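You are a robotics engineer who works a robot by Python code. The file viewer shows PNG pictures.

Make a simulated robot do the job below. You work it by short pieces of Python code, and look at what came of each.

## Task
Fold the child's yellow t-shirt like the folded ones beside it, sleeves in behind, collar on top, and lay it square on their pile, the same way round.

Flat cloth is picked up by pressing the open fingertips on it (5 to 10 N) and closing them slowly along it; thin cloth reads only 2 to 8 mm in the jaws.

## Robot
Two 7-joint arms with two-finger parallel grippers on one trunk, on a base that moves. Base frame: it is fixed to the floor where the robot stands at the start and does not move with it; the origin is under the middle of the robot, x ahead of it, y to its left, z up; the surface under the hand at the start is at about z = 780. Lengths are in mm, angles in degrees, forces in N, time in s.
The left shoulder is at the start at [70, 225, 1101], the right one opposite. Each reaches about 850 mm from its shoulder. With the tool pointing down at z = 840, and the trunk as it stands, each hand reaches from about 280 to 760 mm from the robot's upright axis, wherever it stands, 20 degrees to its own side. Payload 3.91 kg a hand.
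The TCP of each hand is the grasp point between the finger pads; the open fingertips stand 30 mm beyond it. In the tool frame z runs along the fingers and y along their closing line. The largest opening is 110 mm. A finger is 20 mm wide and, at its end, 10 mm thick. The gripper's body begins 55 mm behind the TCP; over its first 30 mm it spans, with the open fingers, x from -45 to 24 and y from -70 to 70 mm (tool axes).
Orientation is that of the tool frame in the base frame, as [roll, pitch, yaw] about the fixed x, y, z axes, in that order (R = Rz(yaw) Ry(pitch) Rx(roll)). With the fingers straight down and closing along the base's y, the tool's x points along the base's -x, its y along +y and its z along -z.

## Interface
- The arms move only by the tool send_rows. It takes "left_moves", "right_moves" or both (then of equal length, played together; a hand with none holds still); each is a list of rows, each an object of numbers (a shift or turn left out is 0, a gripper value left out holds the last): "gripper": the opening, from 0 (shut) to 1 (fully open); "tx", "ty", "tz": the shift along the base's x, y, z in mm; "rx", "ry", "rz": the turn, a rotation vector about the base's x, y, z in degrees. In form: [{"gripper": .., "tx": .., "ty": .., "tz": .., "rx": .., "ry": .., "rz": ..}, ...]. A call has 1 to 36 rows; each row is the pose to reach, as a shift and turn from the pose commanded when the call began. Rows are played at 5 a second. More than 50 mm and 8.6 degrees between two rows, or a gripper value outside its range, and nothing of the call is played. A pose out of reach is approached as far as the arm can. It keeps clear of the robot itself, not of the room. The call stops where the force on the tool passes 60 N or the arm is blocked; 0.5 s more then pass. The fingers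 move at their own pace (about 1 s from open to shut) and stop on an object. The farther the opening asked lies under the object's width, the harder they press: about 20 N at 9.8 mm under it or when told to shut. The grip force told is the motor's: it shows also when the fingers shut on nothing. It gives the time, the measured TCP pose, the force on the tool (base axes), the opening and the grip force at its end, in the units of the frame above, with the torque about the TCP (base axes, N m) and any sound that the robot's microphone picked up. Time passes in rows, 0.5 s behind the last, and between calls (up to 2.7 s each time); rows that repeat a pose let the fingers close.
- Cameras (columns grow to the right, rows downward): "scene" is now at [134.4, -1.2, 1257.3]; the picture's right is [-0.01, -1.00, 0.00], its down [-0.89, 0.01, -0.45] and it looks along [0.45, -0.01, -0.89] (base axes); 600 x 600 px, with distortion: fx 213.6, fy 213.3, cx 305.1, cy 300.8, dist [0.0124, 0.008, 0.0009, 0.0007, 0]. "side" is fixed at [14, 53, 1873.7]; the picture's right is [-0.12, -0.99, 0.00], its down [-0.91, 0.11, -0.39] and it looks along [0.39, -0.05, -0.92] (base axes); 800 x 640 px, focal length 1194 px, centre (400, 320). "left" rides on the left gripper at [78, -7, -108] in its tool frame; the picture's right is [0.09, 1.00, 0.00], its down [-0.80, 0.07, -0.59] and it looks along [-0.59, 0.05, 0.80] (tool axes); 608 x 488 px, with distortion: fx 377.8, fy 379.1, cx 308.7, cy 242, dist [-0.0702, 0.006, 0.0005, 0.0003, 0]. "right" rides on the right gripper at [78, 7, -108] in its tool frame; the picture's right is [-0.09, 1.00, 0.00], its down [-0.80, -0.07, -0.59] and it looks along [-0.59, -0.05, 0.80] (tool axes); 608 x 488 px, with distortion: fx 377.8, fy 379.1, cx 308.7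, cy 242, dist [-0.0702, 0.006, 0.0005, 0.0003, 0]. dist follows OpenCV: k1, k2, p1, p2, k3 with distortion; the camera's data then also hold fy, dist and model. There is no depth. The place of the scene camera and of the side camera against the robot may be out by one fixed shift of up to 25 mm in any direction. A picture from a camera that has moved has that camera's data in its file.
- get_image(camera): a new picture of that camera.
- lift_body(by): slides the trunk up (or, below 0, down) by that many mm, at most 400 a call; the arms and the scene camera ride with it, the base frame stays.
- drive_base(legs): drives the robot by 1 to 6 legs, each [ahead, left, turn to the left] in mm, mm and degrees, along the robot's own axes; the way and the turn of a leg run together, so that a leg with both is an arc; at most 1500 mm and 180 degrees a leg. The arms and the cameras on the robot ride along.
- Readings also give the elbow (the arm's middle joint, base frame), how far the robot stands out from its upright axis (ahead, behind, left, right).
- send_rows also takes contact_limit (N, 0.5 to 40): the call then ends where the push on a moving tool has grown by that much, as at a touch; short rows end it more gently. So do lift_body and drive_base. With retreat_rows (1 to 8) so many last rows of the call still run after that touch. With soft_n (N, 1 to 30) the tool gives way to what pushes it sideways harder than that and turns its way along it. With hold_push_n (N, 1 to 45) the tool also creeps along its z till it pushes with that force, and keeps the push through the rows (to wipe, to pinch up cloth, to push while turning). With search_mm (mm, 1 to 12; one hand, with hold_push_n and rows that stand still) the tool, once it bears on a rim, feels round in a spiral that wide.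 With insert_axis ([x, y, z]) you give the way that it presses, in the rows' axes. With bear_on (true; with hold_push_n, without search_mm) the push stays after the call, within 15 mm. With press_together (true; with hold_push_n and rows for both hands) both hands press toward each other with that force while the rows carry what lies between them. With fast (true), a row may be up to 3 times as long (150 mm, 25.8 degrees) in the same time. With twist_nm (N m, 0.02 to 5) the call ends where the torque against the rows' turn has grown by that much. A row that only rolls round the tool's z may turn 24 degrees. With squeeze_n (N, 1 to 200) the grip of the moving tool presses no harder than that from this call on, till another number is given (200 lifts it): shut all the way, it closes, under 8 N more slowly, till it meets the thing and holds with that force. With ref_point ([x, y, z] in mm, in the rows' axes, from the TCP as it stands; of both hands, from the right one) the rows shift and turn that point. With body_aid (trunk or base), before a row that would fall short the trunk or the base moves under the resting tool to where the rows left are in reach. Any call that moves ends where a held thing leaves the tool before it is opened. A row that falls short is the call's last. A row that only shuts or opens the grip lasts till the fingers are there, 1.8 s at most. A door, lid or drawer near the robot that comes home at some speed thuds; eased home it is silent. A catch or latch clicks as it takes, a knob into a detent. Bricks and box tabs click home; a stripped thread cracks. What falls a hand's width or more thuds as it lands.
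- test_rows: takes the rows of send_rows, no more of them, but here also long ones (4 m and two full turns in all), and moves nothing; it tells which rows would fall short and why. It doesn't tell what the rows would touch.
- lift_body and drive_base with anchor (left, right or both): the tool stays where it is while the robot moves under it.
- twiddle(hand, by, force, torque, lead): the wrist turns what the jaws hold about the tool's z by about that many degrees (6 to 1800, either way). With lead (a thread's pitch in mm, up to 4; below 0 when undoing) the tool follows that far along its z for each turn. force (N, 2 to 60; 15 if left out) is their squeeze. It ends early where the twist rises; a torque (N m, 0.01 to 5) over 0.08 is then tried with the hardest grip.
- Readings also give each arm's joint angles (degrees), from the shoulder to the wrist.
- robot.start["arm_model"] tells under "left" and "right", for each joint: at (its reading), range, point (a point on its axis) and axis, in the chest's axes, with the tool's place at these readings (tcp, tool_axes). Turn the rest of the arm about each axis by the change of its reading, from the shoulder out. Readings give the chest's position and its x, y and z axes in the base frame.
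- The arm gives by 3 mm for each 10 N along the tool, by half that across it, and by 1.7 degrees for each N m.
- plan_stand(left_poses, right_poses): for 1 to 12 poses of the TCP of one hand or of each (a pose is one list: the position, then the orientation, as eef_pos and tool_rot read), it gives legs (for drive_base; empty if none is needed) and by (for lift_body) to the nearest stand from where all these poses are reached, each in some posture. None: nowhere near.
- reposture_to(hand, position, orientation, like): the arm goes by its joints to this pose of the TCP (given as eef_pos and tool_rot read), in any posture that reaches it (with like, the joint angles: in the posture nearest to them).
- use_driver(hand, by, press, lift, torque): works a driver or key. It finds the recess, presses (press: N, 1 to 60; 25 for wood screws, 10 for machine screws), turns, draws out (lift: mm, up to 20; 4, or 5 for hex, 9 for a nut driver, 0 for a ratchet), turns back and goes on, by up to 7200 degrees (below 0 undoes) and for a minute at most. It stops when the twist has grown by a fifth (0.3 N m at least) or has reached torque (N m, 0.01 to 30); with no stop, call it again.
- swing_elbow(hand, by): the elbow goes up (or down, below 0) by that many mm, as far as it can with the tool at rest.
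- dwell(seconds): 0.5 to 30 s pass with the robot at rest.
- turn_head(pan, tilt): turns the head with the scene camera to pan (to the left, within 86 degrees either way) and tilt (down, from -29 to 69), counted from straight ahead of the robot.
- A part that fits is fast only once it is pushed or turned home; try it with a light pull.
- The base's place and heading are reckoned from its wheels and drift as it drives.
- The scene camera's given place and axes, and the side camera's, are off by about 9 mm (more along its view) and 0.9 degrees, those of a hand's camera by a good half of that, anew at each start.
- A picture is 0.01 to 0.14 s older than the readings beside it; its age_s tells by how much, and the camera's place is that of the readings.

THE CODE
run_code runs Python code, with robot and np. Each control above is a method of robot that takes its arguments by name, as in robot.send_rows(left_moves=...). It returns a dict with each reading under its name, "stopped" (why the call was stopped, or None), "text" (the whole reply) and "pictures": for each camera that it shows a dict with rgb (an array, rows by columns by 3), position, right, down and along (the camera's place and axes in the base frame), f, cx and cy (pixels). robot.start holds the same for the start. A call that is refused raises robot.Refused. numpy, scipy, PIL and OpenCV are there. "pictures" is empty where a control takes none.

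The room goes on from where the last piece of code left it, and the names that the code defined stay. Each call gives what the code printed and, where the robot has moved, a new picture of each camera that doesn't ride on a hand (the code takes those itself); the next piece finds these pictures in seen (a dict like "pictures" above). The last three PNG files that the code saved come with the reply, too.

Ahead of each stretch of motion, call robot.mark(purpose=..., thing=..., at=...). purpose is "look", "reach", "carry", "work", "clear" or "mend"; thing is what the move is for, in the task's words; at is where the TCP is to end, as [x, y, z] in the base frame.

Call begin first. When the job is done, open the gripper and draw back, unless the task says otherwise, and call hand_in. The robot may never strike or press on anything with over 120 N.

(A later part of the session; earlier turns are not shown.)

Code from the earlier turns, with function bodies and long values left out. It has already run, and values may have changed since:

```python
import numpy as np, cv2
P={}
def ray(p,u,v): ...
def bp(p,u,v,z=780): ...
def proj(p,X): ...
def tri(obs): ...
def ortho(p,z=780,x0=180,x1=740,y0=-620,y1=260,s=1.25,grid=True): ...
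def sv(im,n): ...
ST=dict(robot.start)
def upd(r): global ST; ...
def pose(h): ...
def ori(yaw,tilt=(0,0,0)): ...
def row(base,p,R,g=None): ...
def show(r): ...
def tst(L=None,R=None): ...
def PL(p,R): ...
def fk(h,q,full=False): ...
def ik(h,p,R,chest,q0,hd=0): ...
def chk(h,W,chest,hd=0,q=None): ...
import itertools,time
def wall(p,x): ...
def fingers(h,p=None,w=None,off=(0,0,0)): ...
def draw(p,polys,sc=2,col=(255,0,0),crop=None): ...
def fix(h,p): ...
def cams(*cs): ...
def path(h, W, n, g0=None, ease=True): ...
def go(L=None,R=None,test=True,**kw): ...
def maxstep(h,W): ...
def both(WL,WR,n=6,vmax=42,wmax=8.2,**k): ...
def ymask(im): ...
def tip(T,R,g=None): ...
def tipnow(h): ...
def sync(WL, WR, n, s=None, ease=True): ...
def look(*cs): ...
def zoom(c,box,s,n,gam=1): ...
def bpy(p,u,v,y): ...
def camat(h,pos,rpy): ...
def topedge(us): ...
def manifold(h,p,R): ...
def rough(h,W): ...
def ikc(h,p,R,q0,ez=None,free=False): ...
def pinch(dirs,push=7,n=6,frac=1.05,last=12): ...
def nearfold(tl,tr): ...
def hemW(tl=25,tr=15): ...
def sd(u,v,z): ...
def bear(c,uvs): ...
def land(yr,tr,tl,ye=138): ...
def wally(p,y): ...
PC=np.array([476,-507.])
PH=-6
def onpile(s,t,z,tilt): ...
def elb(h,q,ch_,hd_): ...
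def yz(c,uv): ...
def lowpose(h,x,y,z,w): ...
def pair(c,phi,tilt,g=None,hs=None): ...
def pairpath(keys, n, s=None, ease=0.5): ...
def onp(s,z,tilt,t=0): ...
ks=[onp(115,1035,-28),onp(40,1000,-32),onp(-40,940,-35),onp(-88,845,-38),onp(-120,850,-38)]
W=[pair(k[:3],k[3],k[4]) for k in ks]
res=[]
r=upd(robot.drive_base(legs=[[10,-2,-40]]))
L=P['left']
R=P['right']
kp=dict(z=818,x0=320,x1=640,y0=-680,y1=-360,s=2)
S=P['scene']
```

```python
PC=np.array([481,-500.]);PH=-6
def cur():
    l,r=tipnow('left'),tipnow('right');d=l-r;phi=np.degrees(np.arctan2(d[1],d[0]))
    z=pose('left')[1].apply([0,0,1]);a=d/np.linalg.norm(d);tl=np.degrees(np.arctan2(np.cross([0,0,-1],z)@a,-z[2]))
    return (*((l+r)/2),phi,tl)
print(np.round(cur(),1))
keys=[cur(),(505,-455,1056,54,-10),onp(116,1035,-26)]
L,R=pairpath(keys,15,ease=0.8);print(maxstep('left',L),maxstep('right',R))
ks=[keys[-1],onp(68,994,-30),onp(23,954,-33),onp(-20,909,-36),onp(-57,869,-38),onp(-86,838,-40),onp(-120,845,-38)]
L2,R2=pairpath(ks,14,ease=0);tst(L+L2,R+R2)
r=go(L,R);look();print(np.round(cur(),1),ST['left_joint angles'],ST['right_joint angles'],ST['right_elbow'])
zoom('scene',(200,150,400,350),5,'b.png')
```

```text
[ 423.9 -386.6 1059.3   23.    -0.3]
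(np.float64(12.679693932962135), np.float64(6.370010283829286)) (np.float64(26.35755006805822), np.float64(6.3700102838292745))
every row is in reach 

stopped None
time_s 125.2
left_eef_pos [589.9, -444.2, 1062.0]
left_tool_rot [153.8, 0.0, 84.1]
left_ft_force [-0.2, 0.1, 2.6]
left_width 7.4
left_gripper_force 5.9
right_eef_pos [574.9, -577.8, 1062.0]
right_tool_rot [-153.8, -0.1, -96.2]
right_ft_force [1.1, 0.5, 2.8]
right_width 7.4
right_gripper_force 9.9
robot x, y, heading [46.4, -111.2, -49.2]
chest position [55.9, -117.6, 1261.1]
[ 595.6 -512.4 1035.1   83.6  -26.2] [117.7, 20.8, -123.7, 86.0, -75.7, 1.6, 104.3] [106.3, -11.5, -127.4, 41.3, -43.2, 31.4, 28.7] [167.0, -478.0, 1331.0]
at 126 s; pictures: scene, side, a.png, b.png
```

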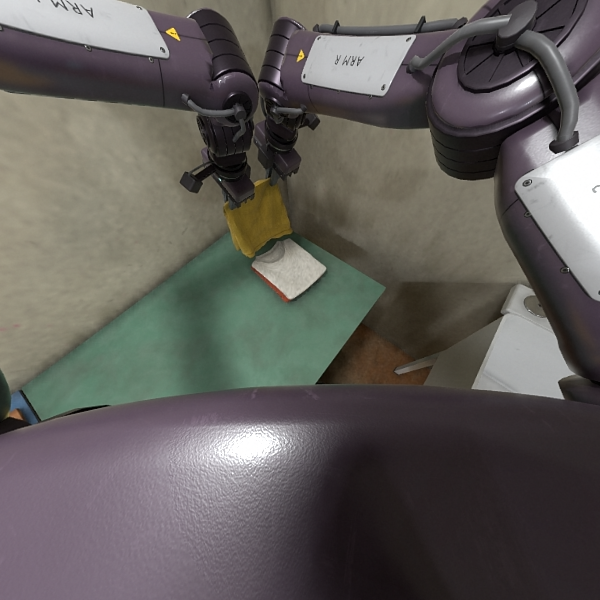

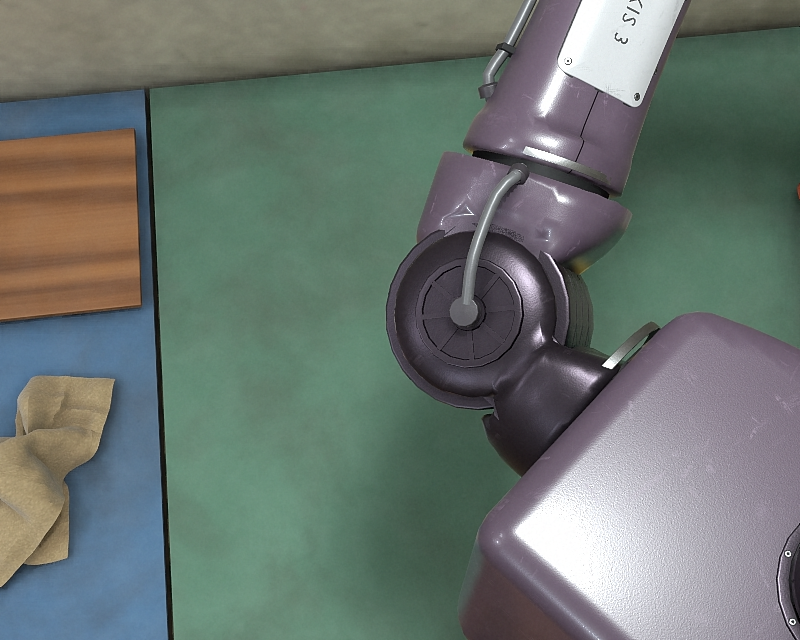

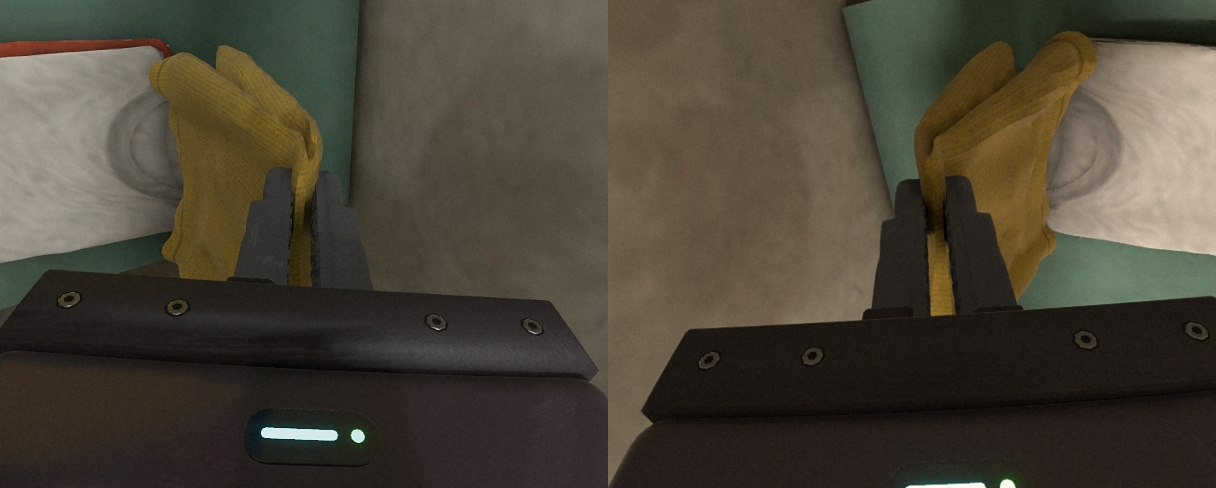

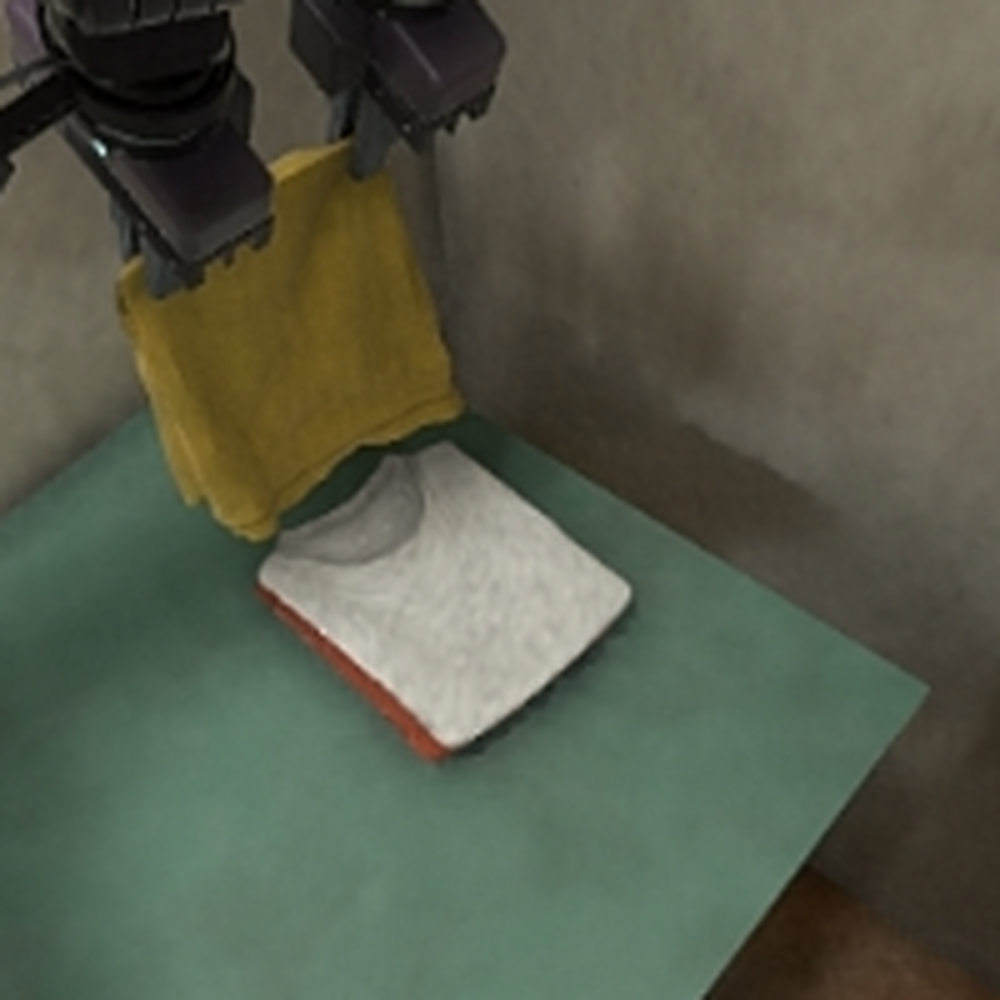

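```python
L=P['left'];R=P['right']
def st(X):
    u=np.array([np.cos(np.radians(PH)),np.sin(np.radians(PH))]);v=np.array([-u[1],u[0]]);d=np.array(X[:2])-PC
    return np.array([d@u,d@v,X[2]])
for n,a,b in[('hemL',(151,78),(447,238)),('hemR',(164,250),(487,58)),('neck bottom',(107,145),(512,140))]:
    print(n,st(tri([(L,*a),(R,*b)])))
print('pile shoulder L',st(bp(L,160,48,813)),'edge',st(bp(L,2,57,813)),'R edge',st(bp(R,490,42,813)),st(bp(R,605,48,813)),'far L edge from R',st(bp(R,600,255,813)))
zoom('left',(100,20,360,300),3.5,'b.png',0.7);zoom('right',(280,10,540,310),3.5,'c.png',0.7)
```

```text
hemL [ 80.8  69.8 853.2]
hemR [ 70.8 -86.5 853.9]
neck bottom [ 41.1  -4.1 786.7]
pile shoulder L [ 93.6  83.1 813. ] edge [-17.5  80.5 813. ] R edge [ 73.4 -90.4 813. ] [ -4.4 -88.3 813. ] far L edge from R [-51.9  84.9 813. ]
at 126 s; pictures: b.png, c.png
```

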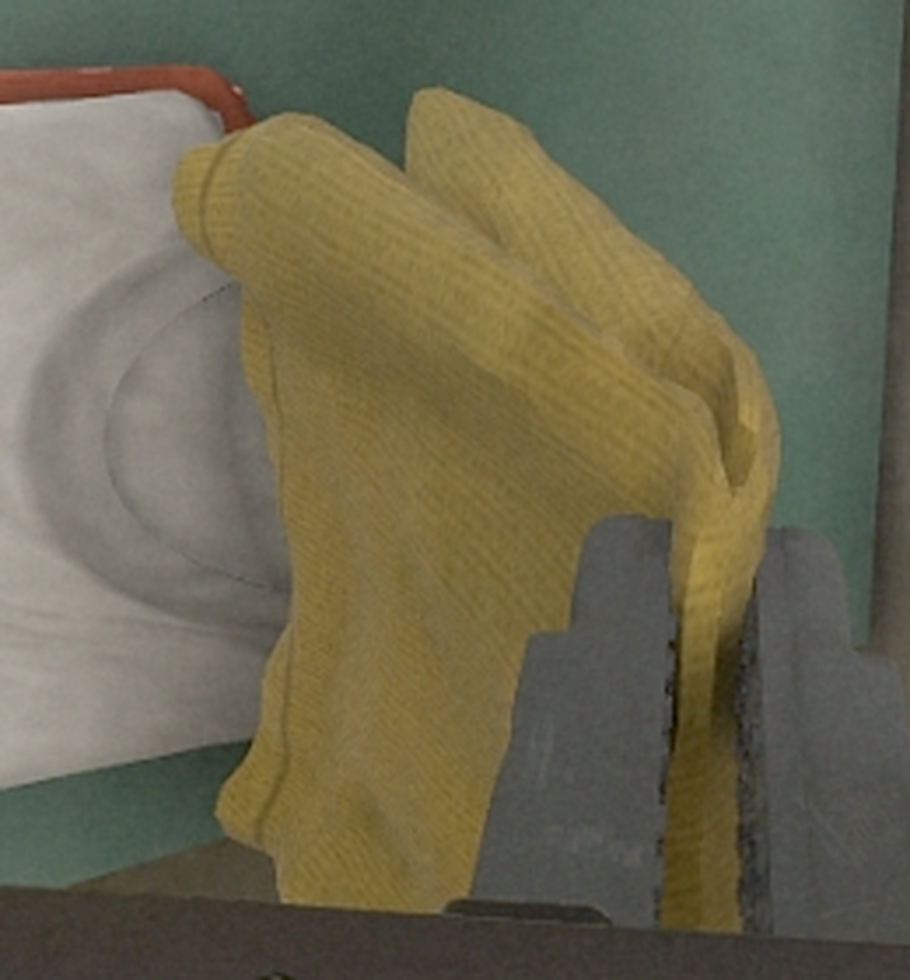

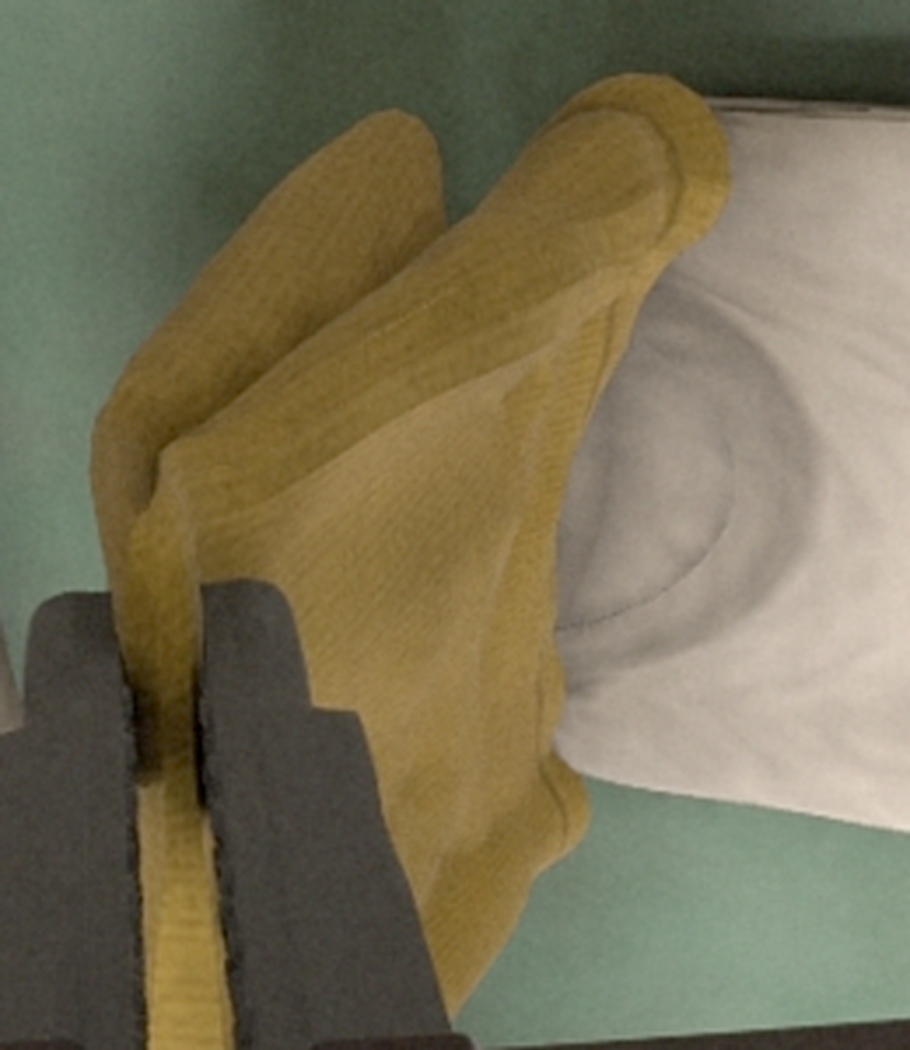

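```python
keys=[cur(),onp(138,1014,-32),onp(136,996,-33),onp(105,986,-33),onp(62,972,-33),onp(20,951,-34),onp(-5,933,-35)]
L,R=pairpath(keys,17,s=[1,0.7,0.9,1,1,0.8],ease=0.3);print(maxstep('left',L),maxstep('right',R))
r=go(L,R);look();print(np.round(cur(),1),ST['left_joint angles'],ST['right_joint angles'])
zoom('scene',(220,190,360,330),7,'b.png')
```

```text
(np.float64(17.01265313608685), np.float64(1.9103222869323562)) (np.float64(17.01265313608685), np.float64(1.8796961272913641))
stopped None
time_s 130.6
left_eef_pos [465.8, -431.3, 958.0]
left_tool_rot [145.5, -0.1, 83.8]
left_ft_force [2.0, 1.9, 0.7]
left_width 7.4
left_gripper_force 6.2
right_eef_pos [452.0, -564.9, 957.6]
right_tool_rot [-145.1, 0.2, -95.9]
right_ft_force [1.2, 1.4, 1.9]
right_width 7.4
right_gripper_force 9.8
robot x, y, heading [46.4, -111.2, -49.2]
chest position [54.7, -118.1, 1260.0]
[ 475.9 -499.8  933.1   84.2  -34.5] [109.1, 4.3, -127.2, 98.3, -76.7, -10.8, 134.8] [101.4, 19.9, -122.5, 87.8, -30.1, -3.8, 26.6]
at 131 s; pictures: scene, side, a.png, b.png
```

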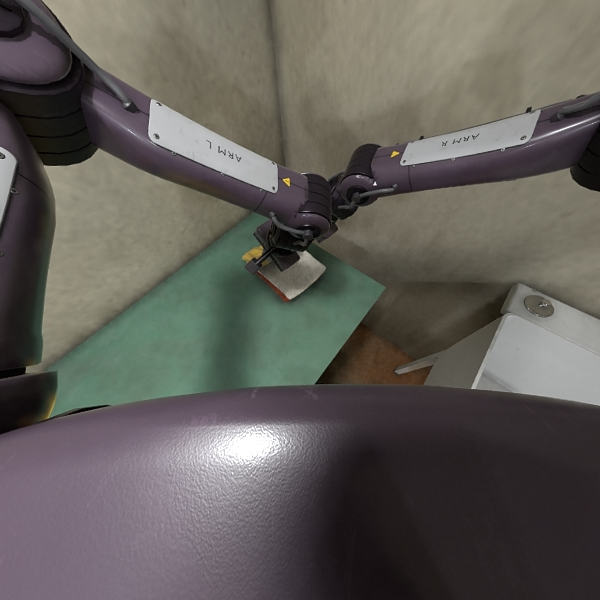

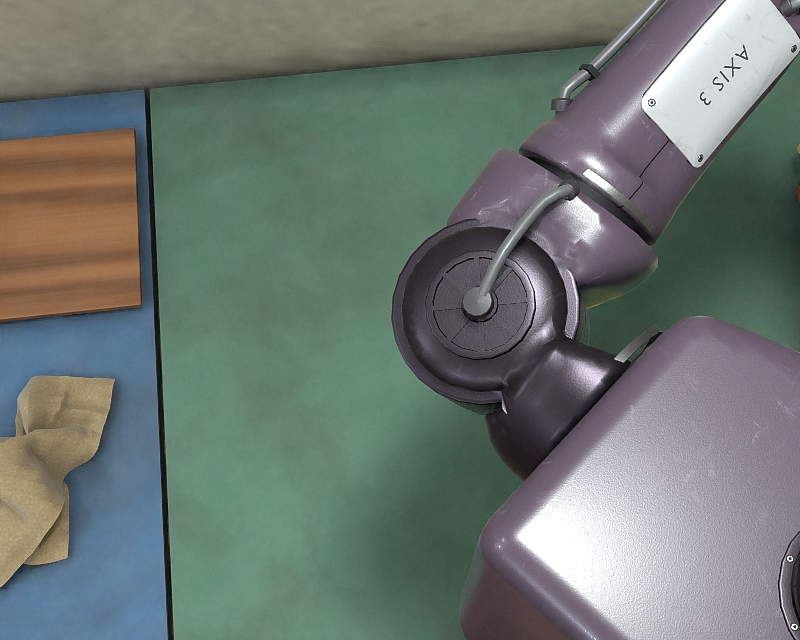

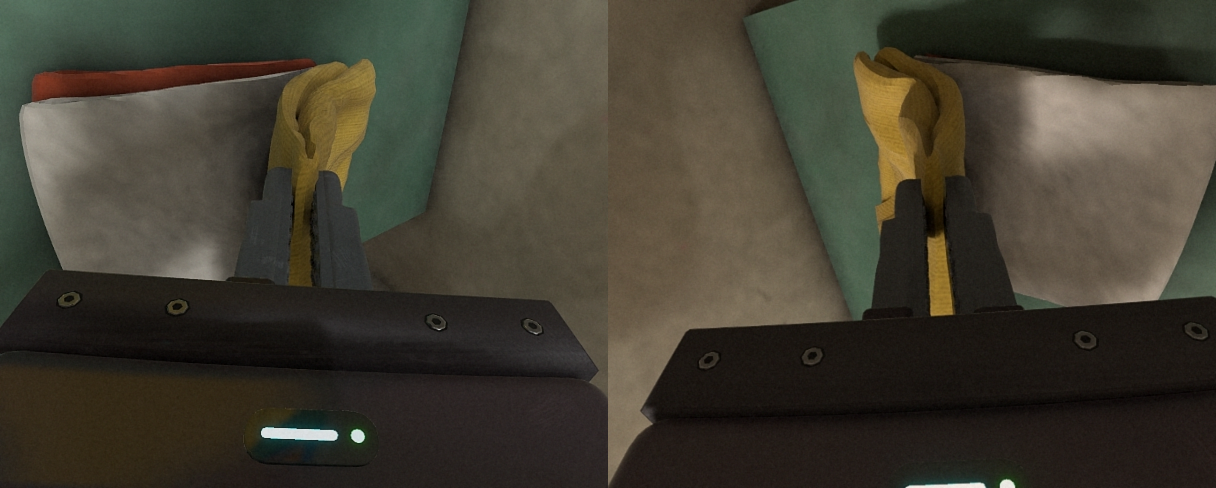

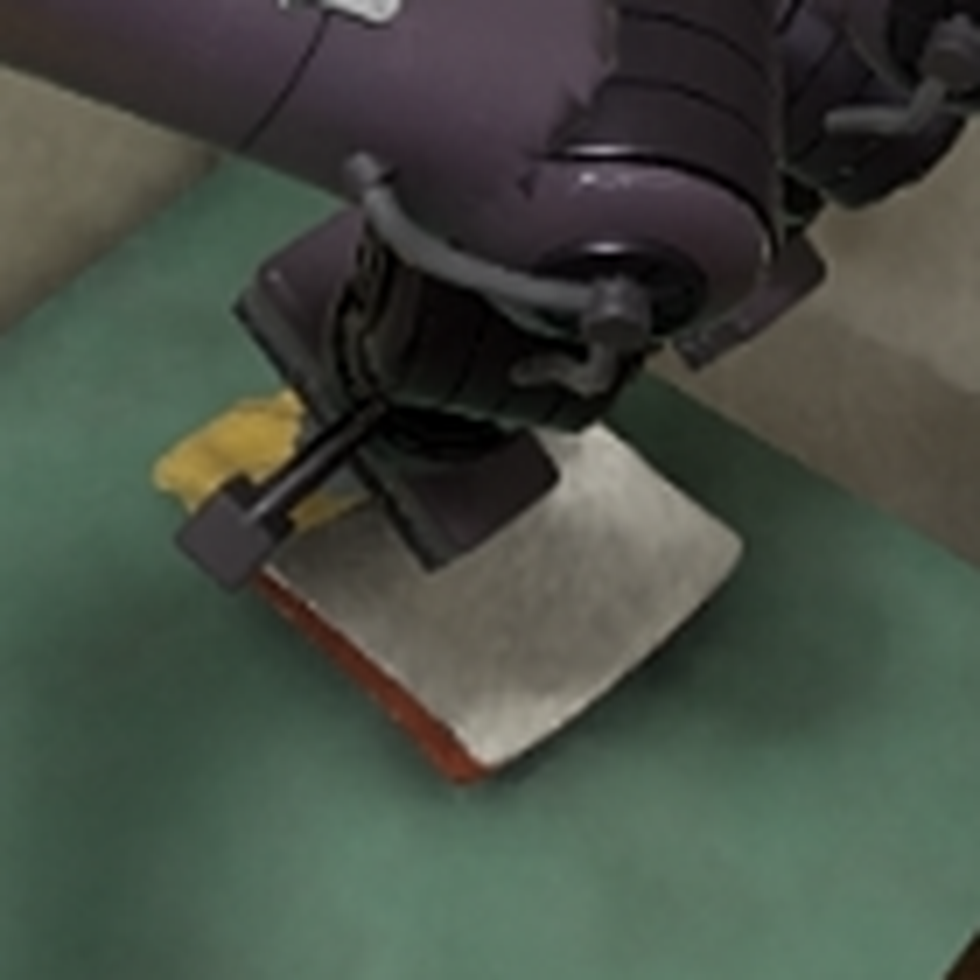

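```python
look();L=P['left'];R=P['right']
print(np.round(cur(),1))
print('near-left',st(bp(L,23,105,814)),'left edge',st(bp(L,150,94,814)),st(bp(L,300,70,812)),'red edge',st(bp(L,35,72,795)),st(bp(L,300,59,795)))
print('near edge',st(bp(L,30,180,814)),st(bp(L,60,268,814)),st(bp(R,595,180,814)),st(bp(R,553,295,814)))
print('right edge',st(bp(R,606,86,814)),st(bp(R,400,68,814)),st(bp(R,320,58,812)))
print('yellow far corners',st(bp(L,372,62,830)),st(bp(L,330,64,815)),st(bp(R,250,54,830)),st(bp(R,285,48,815)))
zoom('left',(220,30,420,220),4.5,'b.png',0.7);zoom('right',(220,30,420,240),4.5,'c.png',0.7)
```

```text
[ 475.9 -499.8  933.1   84.2  -34.5]
near-left [-97.1  79.  814. ] left edge [-32.8  77.1 814. ] [ 73.3  83.5 812. ] red edge [-87.5  90.1 795. ] [ 84.3  87.  795. ]
near edge [-105.4   38.3  814. ] [-107.2  -25.4  814. ] [-101.1  -41.5  814. ] [-102.6   44.5  814. ]
right edge [-91.9 -90.3 814. ] [ 15.9 -90.6 814. ] [ 75.9 -93.7 812. ]
yellow far corners [125.   90.9 830. ] [ 97.5  87.2 815. ] [124.  -98.8 830. ] [ 103.3 -100.2  815. ]
at 134 s; pictures: a.png, b.png, c.png
```

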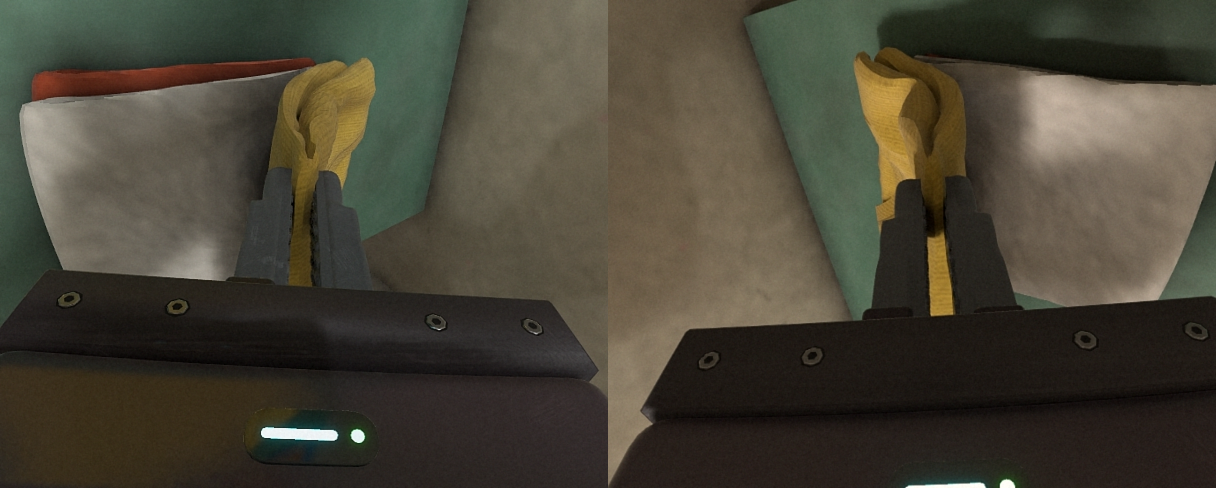

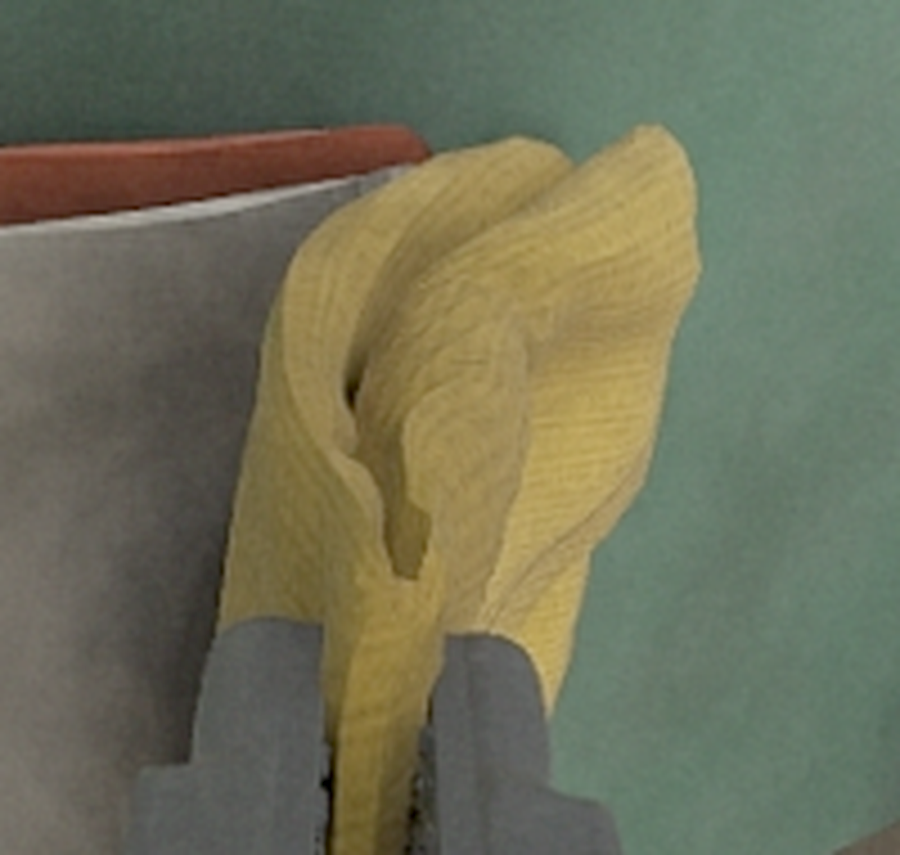

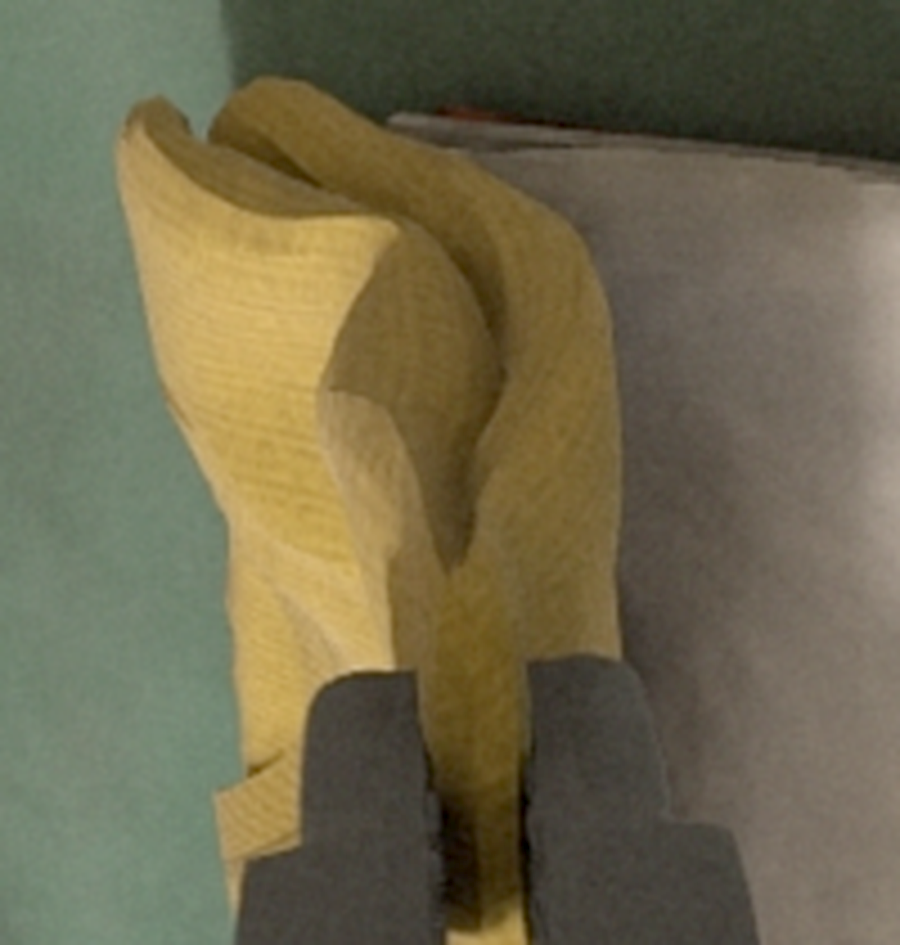

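```python
keys=[cur(),onp(-36,907,-37,-1),onp(-63,876,-39,-2),onp(-80,850,-41,-3),onp(-86,833,-42,-3)]
L,R=pairpath(keys,12,s=[1,1,0.8,0.6],ease=0.5);print(maxstep('left',L),maxstep('right',R))
robot.mark(purpose='carry',thing="folded yellow t-shirt onto the pile",at=[float(v) for v in L[-1][0]])
r=go(L,R);look();print(np.round(cur(),1),ST['left_joint angles'],ST['right_joint angles'])
zoom('scene',(220,190,360,330),7,'b.png')
```

```text
(np.float64(15.408373842326657), np.float64(0.9051639561954434)) (np.float64(15.408373842326657), np.float64(0.9051639561954439))
stopped None
time_s 137.7
left_eef_pos [382.0, -424.5, 855.1]
left_tool_rot [137.5, 0.0, 84.1]
left_ft_force [2.1, 1.4, 2.2]
left_width 7.8
left_gripper_force 6.0
right_eef_pos [367.5, -558.9, 855.5]
right_tool_rot [-137.8, 0.1, -95.8]
right_ft_force [0.3, 0.7, 1.9]
right_width 7.4
right_gripper_force 10.1
robot x, y, heading [46.4, -111.2, -49.2]
chest position [53.1, -118.4, 1260.7]
[ 394.9 -493.7  833.1   83.8  -42.5] [93.0, -18.2, -136.0, 86.3, -80.4, -16.1, 152.8] [84.6, 35.5, -124.5, 97.1, -10.4, -17.6, 6.3]
at 138 s; pictures: scene, side, a.png, b.png
```

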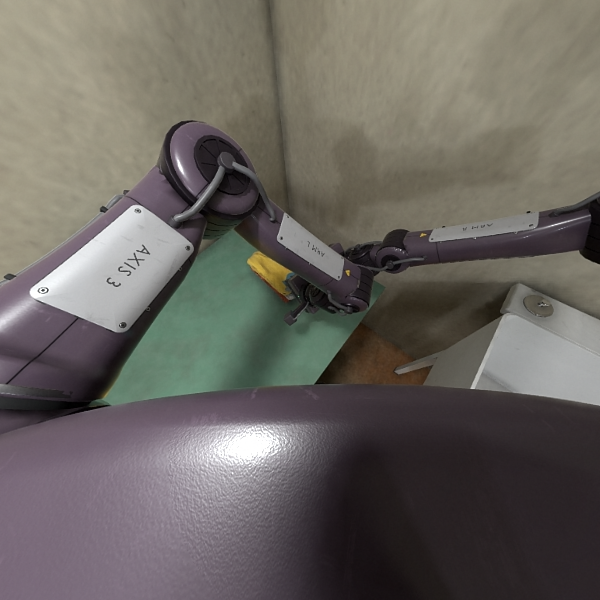

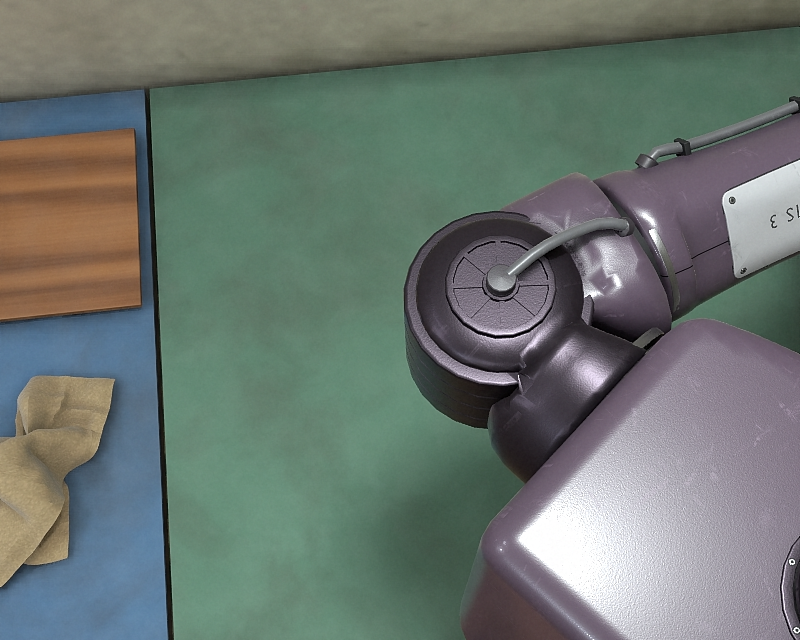

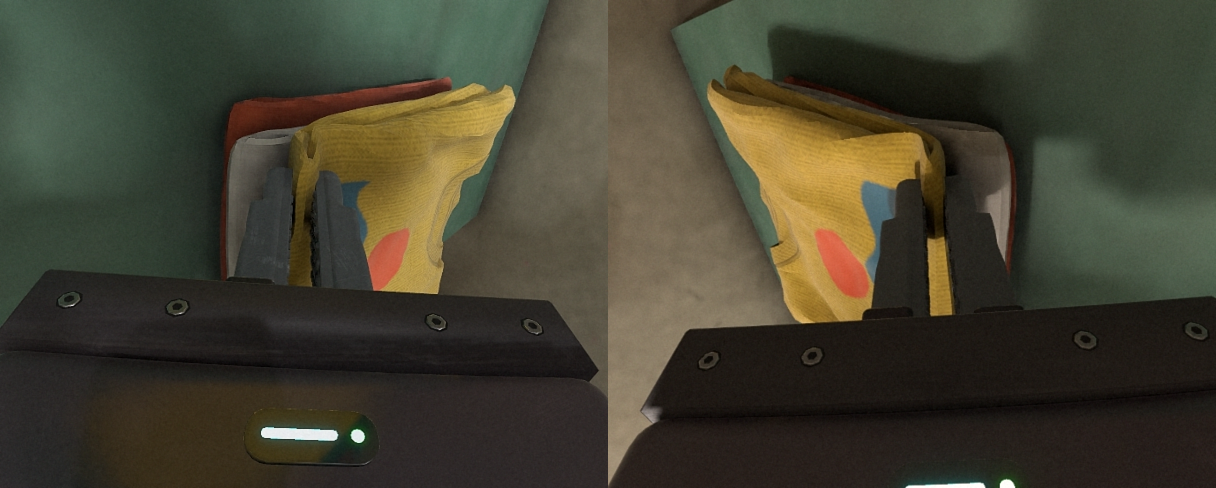

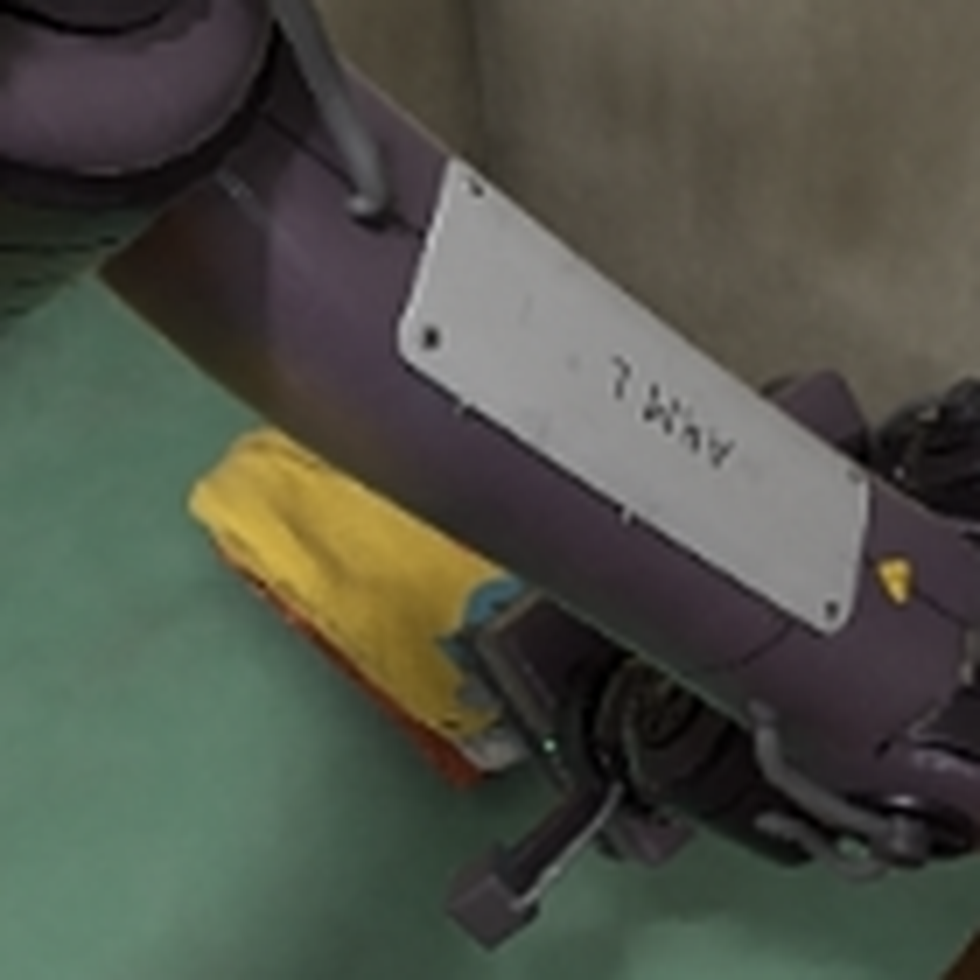

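```python
L=P['left'];R=P['right']
zoom('left',(330,50,560,300),4,'b.png',0.7);zoom('right',(80,40,310,330),3.6,'c.png',0.7)
print('red sun',st(tri([(L,390,258),(R,233,262)])))
for z in(825,835,845):
    print(z,'shL',st(bp(L,513,90,z)),'shR',st(bp(R,101,86,z)),'hemL',st(bp(L,478,85,z-12)),'hemR',st(bp(R,122,66,z-12)))
print('white near edge',st(bp(L,228,200,812)),st(bp(R,400,190,812)),'red shoulder',st(bp(L,450,80,795)))
kp=dict(z=838,x0=330,x1=650,y0=-660,y1=-340,s=2)
sv(np.hstack([ortho(L,**kp),ortho(R,**kp)]),'a.png')
```

```text
red sun [-11.   -2.8 840.7]
825 shL [142.3  82.  825. ] shR [144.8 -91.  825. ] hemL [102.6  85.8 813. ] hemR [ 122.2 -104.1  813. ]
835 shL [112.6  87.4 835. ] shR [115.1 -96.3 835. ] hemL [ 79.1  90.4 823. ] hemR [  97.3 -107.8  823. ]
845 shL [ 82.9  92.8 845. ] shR [  85.4 -101.5  845. ] hemL [ 55.6  95.  833. ] hemR [  72.5 -111.4  833. ]
white near edge [-108.4   56.8  812. ] [-108.9  -70.4  812. ] red shoulder [ 93.4  85.5 795. ]
at 138 s; pictures: b.png, c.png, a.png
```

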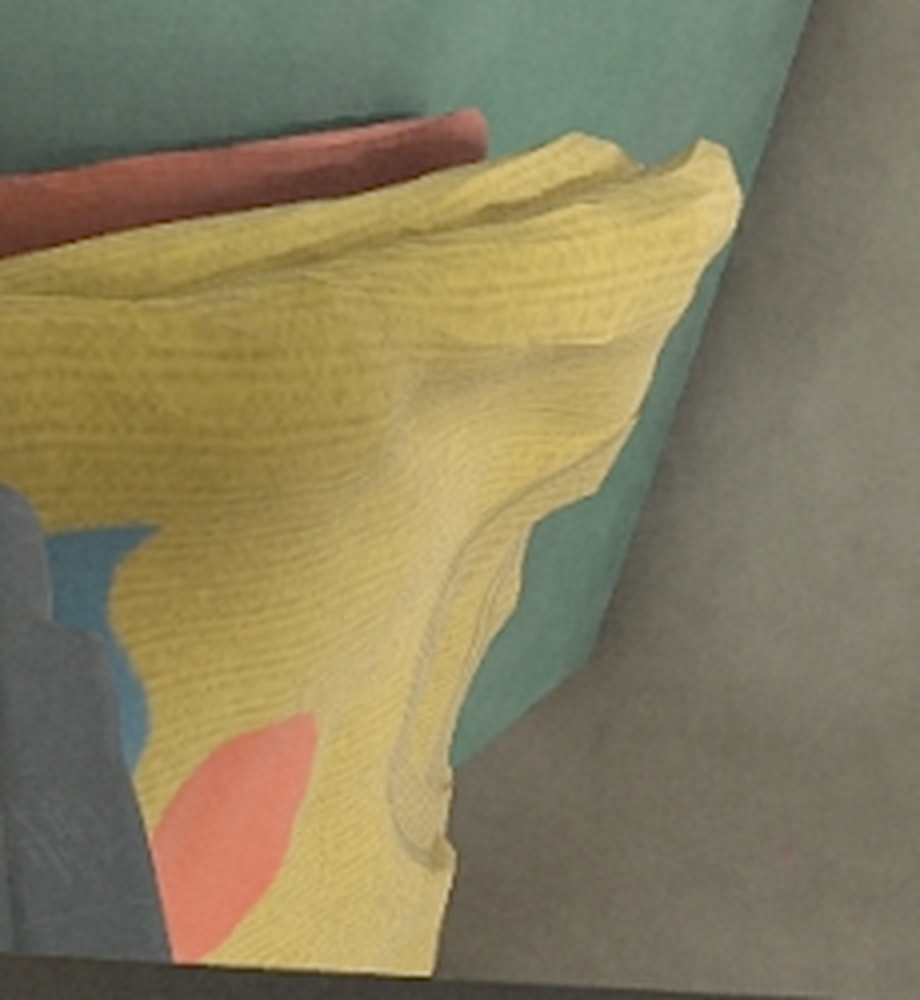

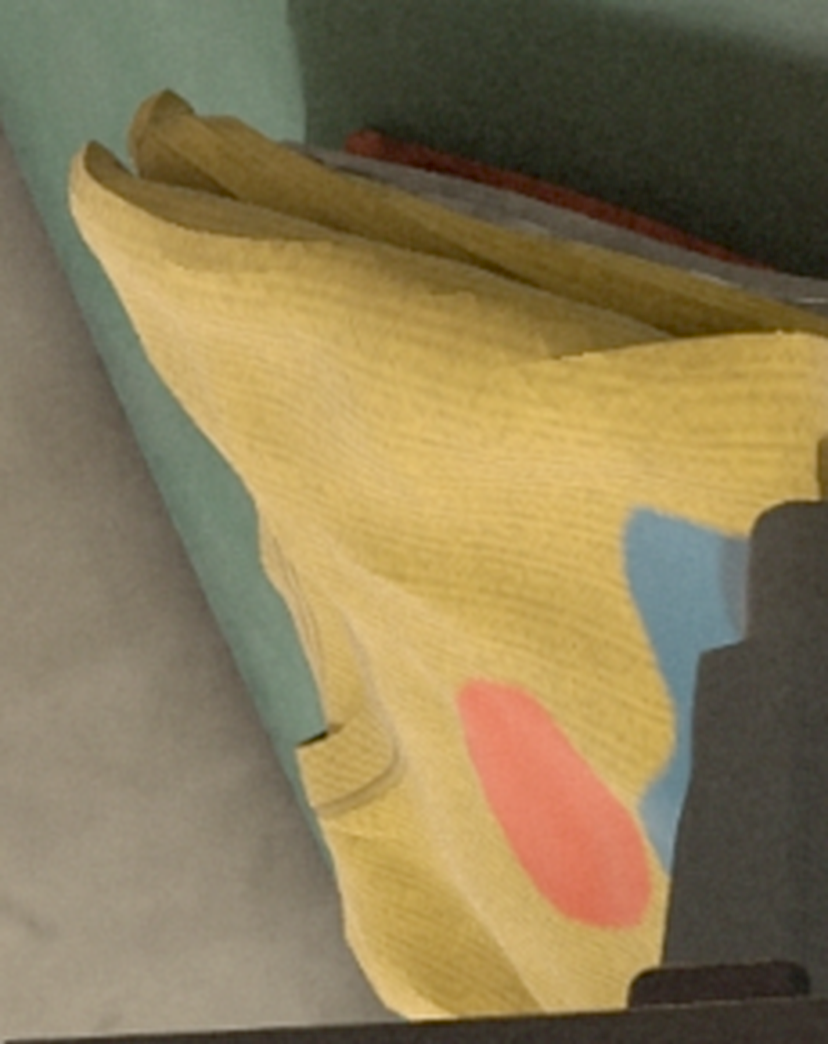

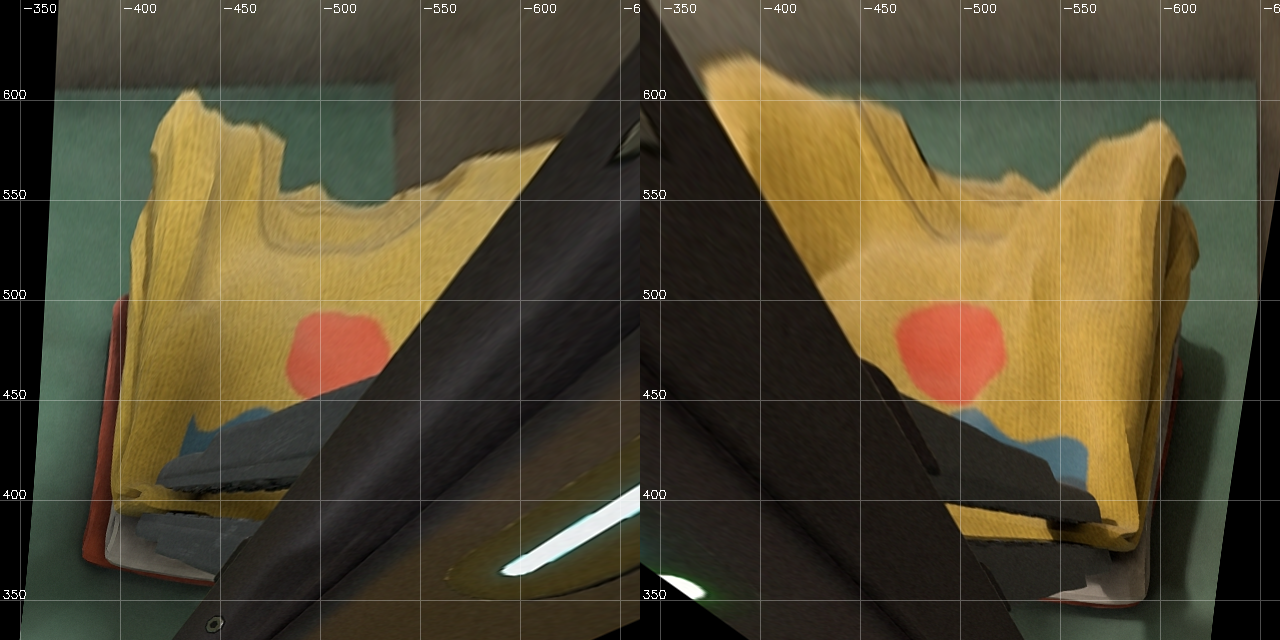

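```python
keys=[cur(),onp(-93,832,-40,-3)]
L,R=pairpath(keys,3,ease=0.5)
r=go(L,R)
if r:
    robot.mark(purpose='clear',thing="folded yellow t-shirt: let go on the pile",at=[345,-420,915])
    keys=[cur(),onp(-93,834,-40,-3),onp(-100,837,-39,-3),onp(-118,846,-35,-3),onp(-130,865,-28,-3),onp(-128,890,-18,-3)]
    L,R=pairpath(keys,13,s=[1.2,0.8,1,1,1],ease=0)
    gs=[18,26]+[26]*11
    L=[(w[0],w[1],g) for w,g in zip(L,gs)];R=[(w[0],w[1],g) for w,g in zip(R,gs)]
    r=go(L,R)
look();print(np.round(cur(),1))
zoom('scene',(220,190,360,330),7,'b.png')
```

```text
stopped None
time_s 138.7
left_eef_pos [376.2, -424.0, 855.0]
left_tool_rot [140.2, 0.2, 84.1]
left_ft_force [2.6, 2.3, 1.4]
left_width 7.8
left_gripper_force 6.7
right_eef_pos [361.9, -557.9, 855.5]
right_tool_rot [-140.0, 0.0, -96.3]
right_ft_force [2.1, 1.5, 2.2]
right_width 7.4
right_gripper_force 10.1
robot x, y, heading [46.4, -111.2, -49.2]
chest position [53.1, -118.4, 1260.7]
stopped None
time_s 142.5
left_eef_pos [351.4, -422.1, 918.4]
left_tool_rot [162.0, -0.1, 84.0]
left_ft_force [0.5, 0.8, 1.9]
left_width 25.7
left_gripper_force 0.1
right_eef_pos [338.5, -554.9, 917.7]
right_tool_rot [-162.1, 0.0, -95.7]
right_ft_force [1.8, 0.1, 3.8]
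right_width 25.4
right_gripper_force 0.1
robot x, y, heading [46.4, -111.2, -49.2]
chest position [53.9, -118.1, 1260.7]
[ 354.2 -489.4  889.5   84.4  -18. ]
at 142 s; pictures: scene, side, a.png, b.png
```

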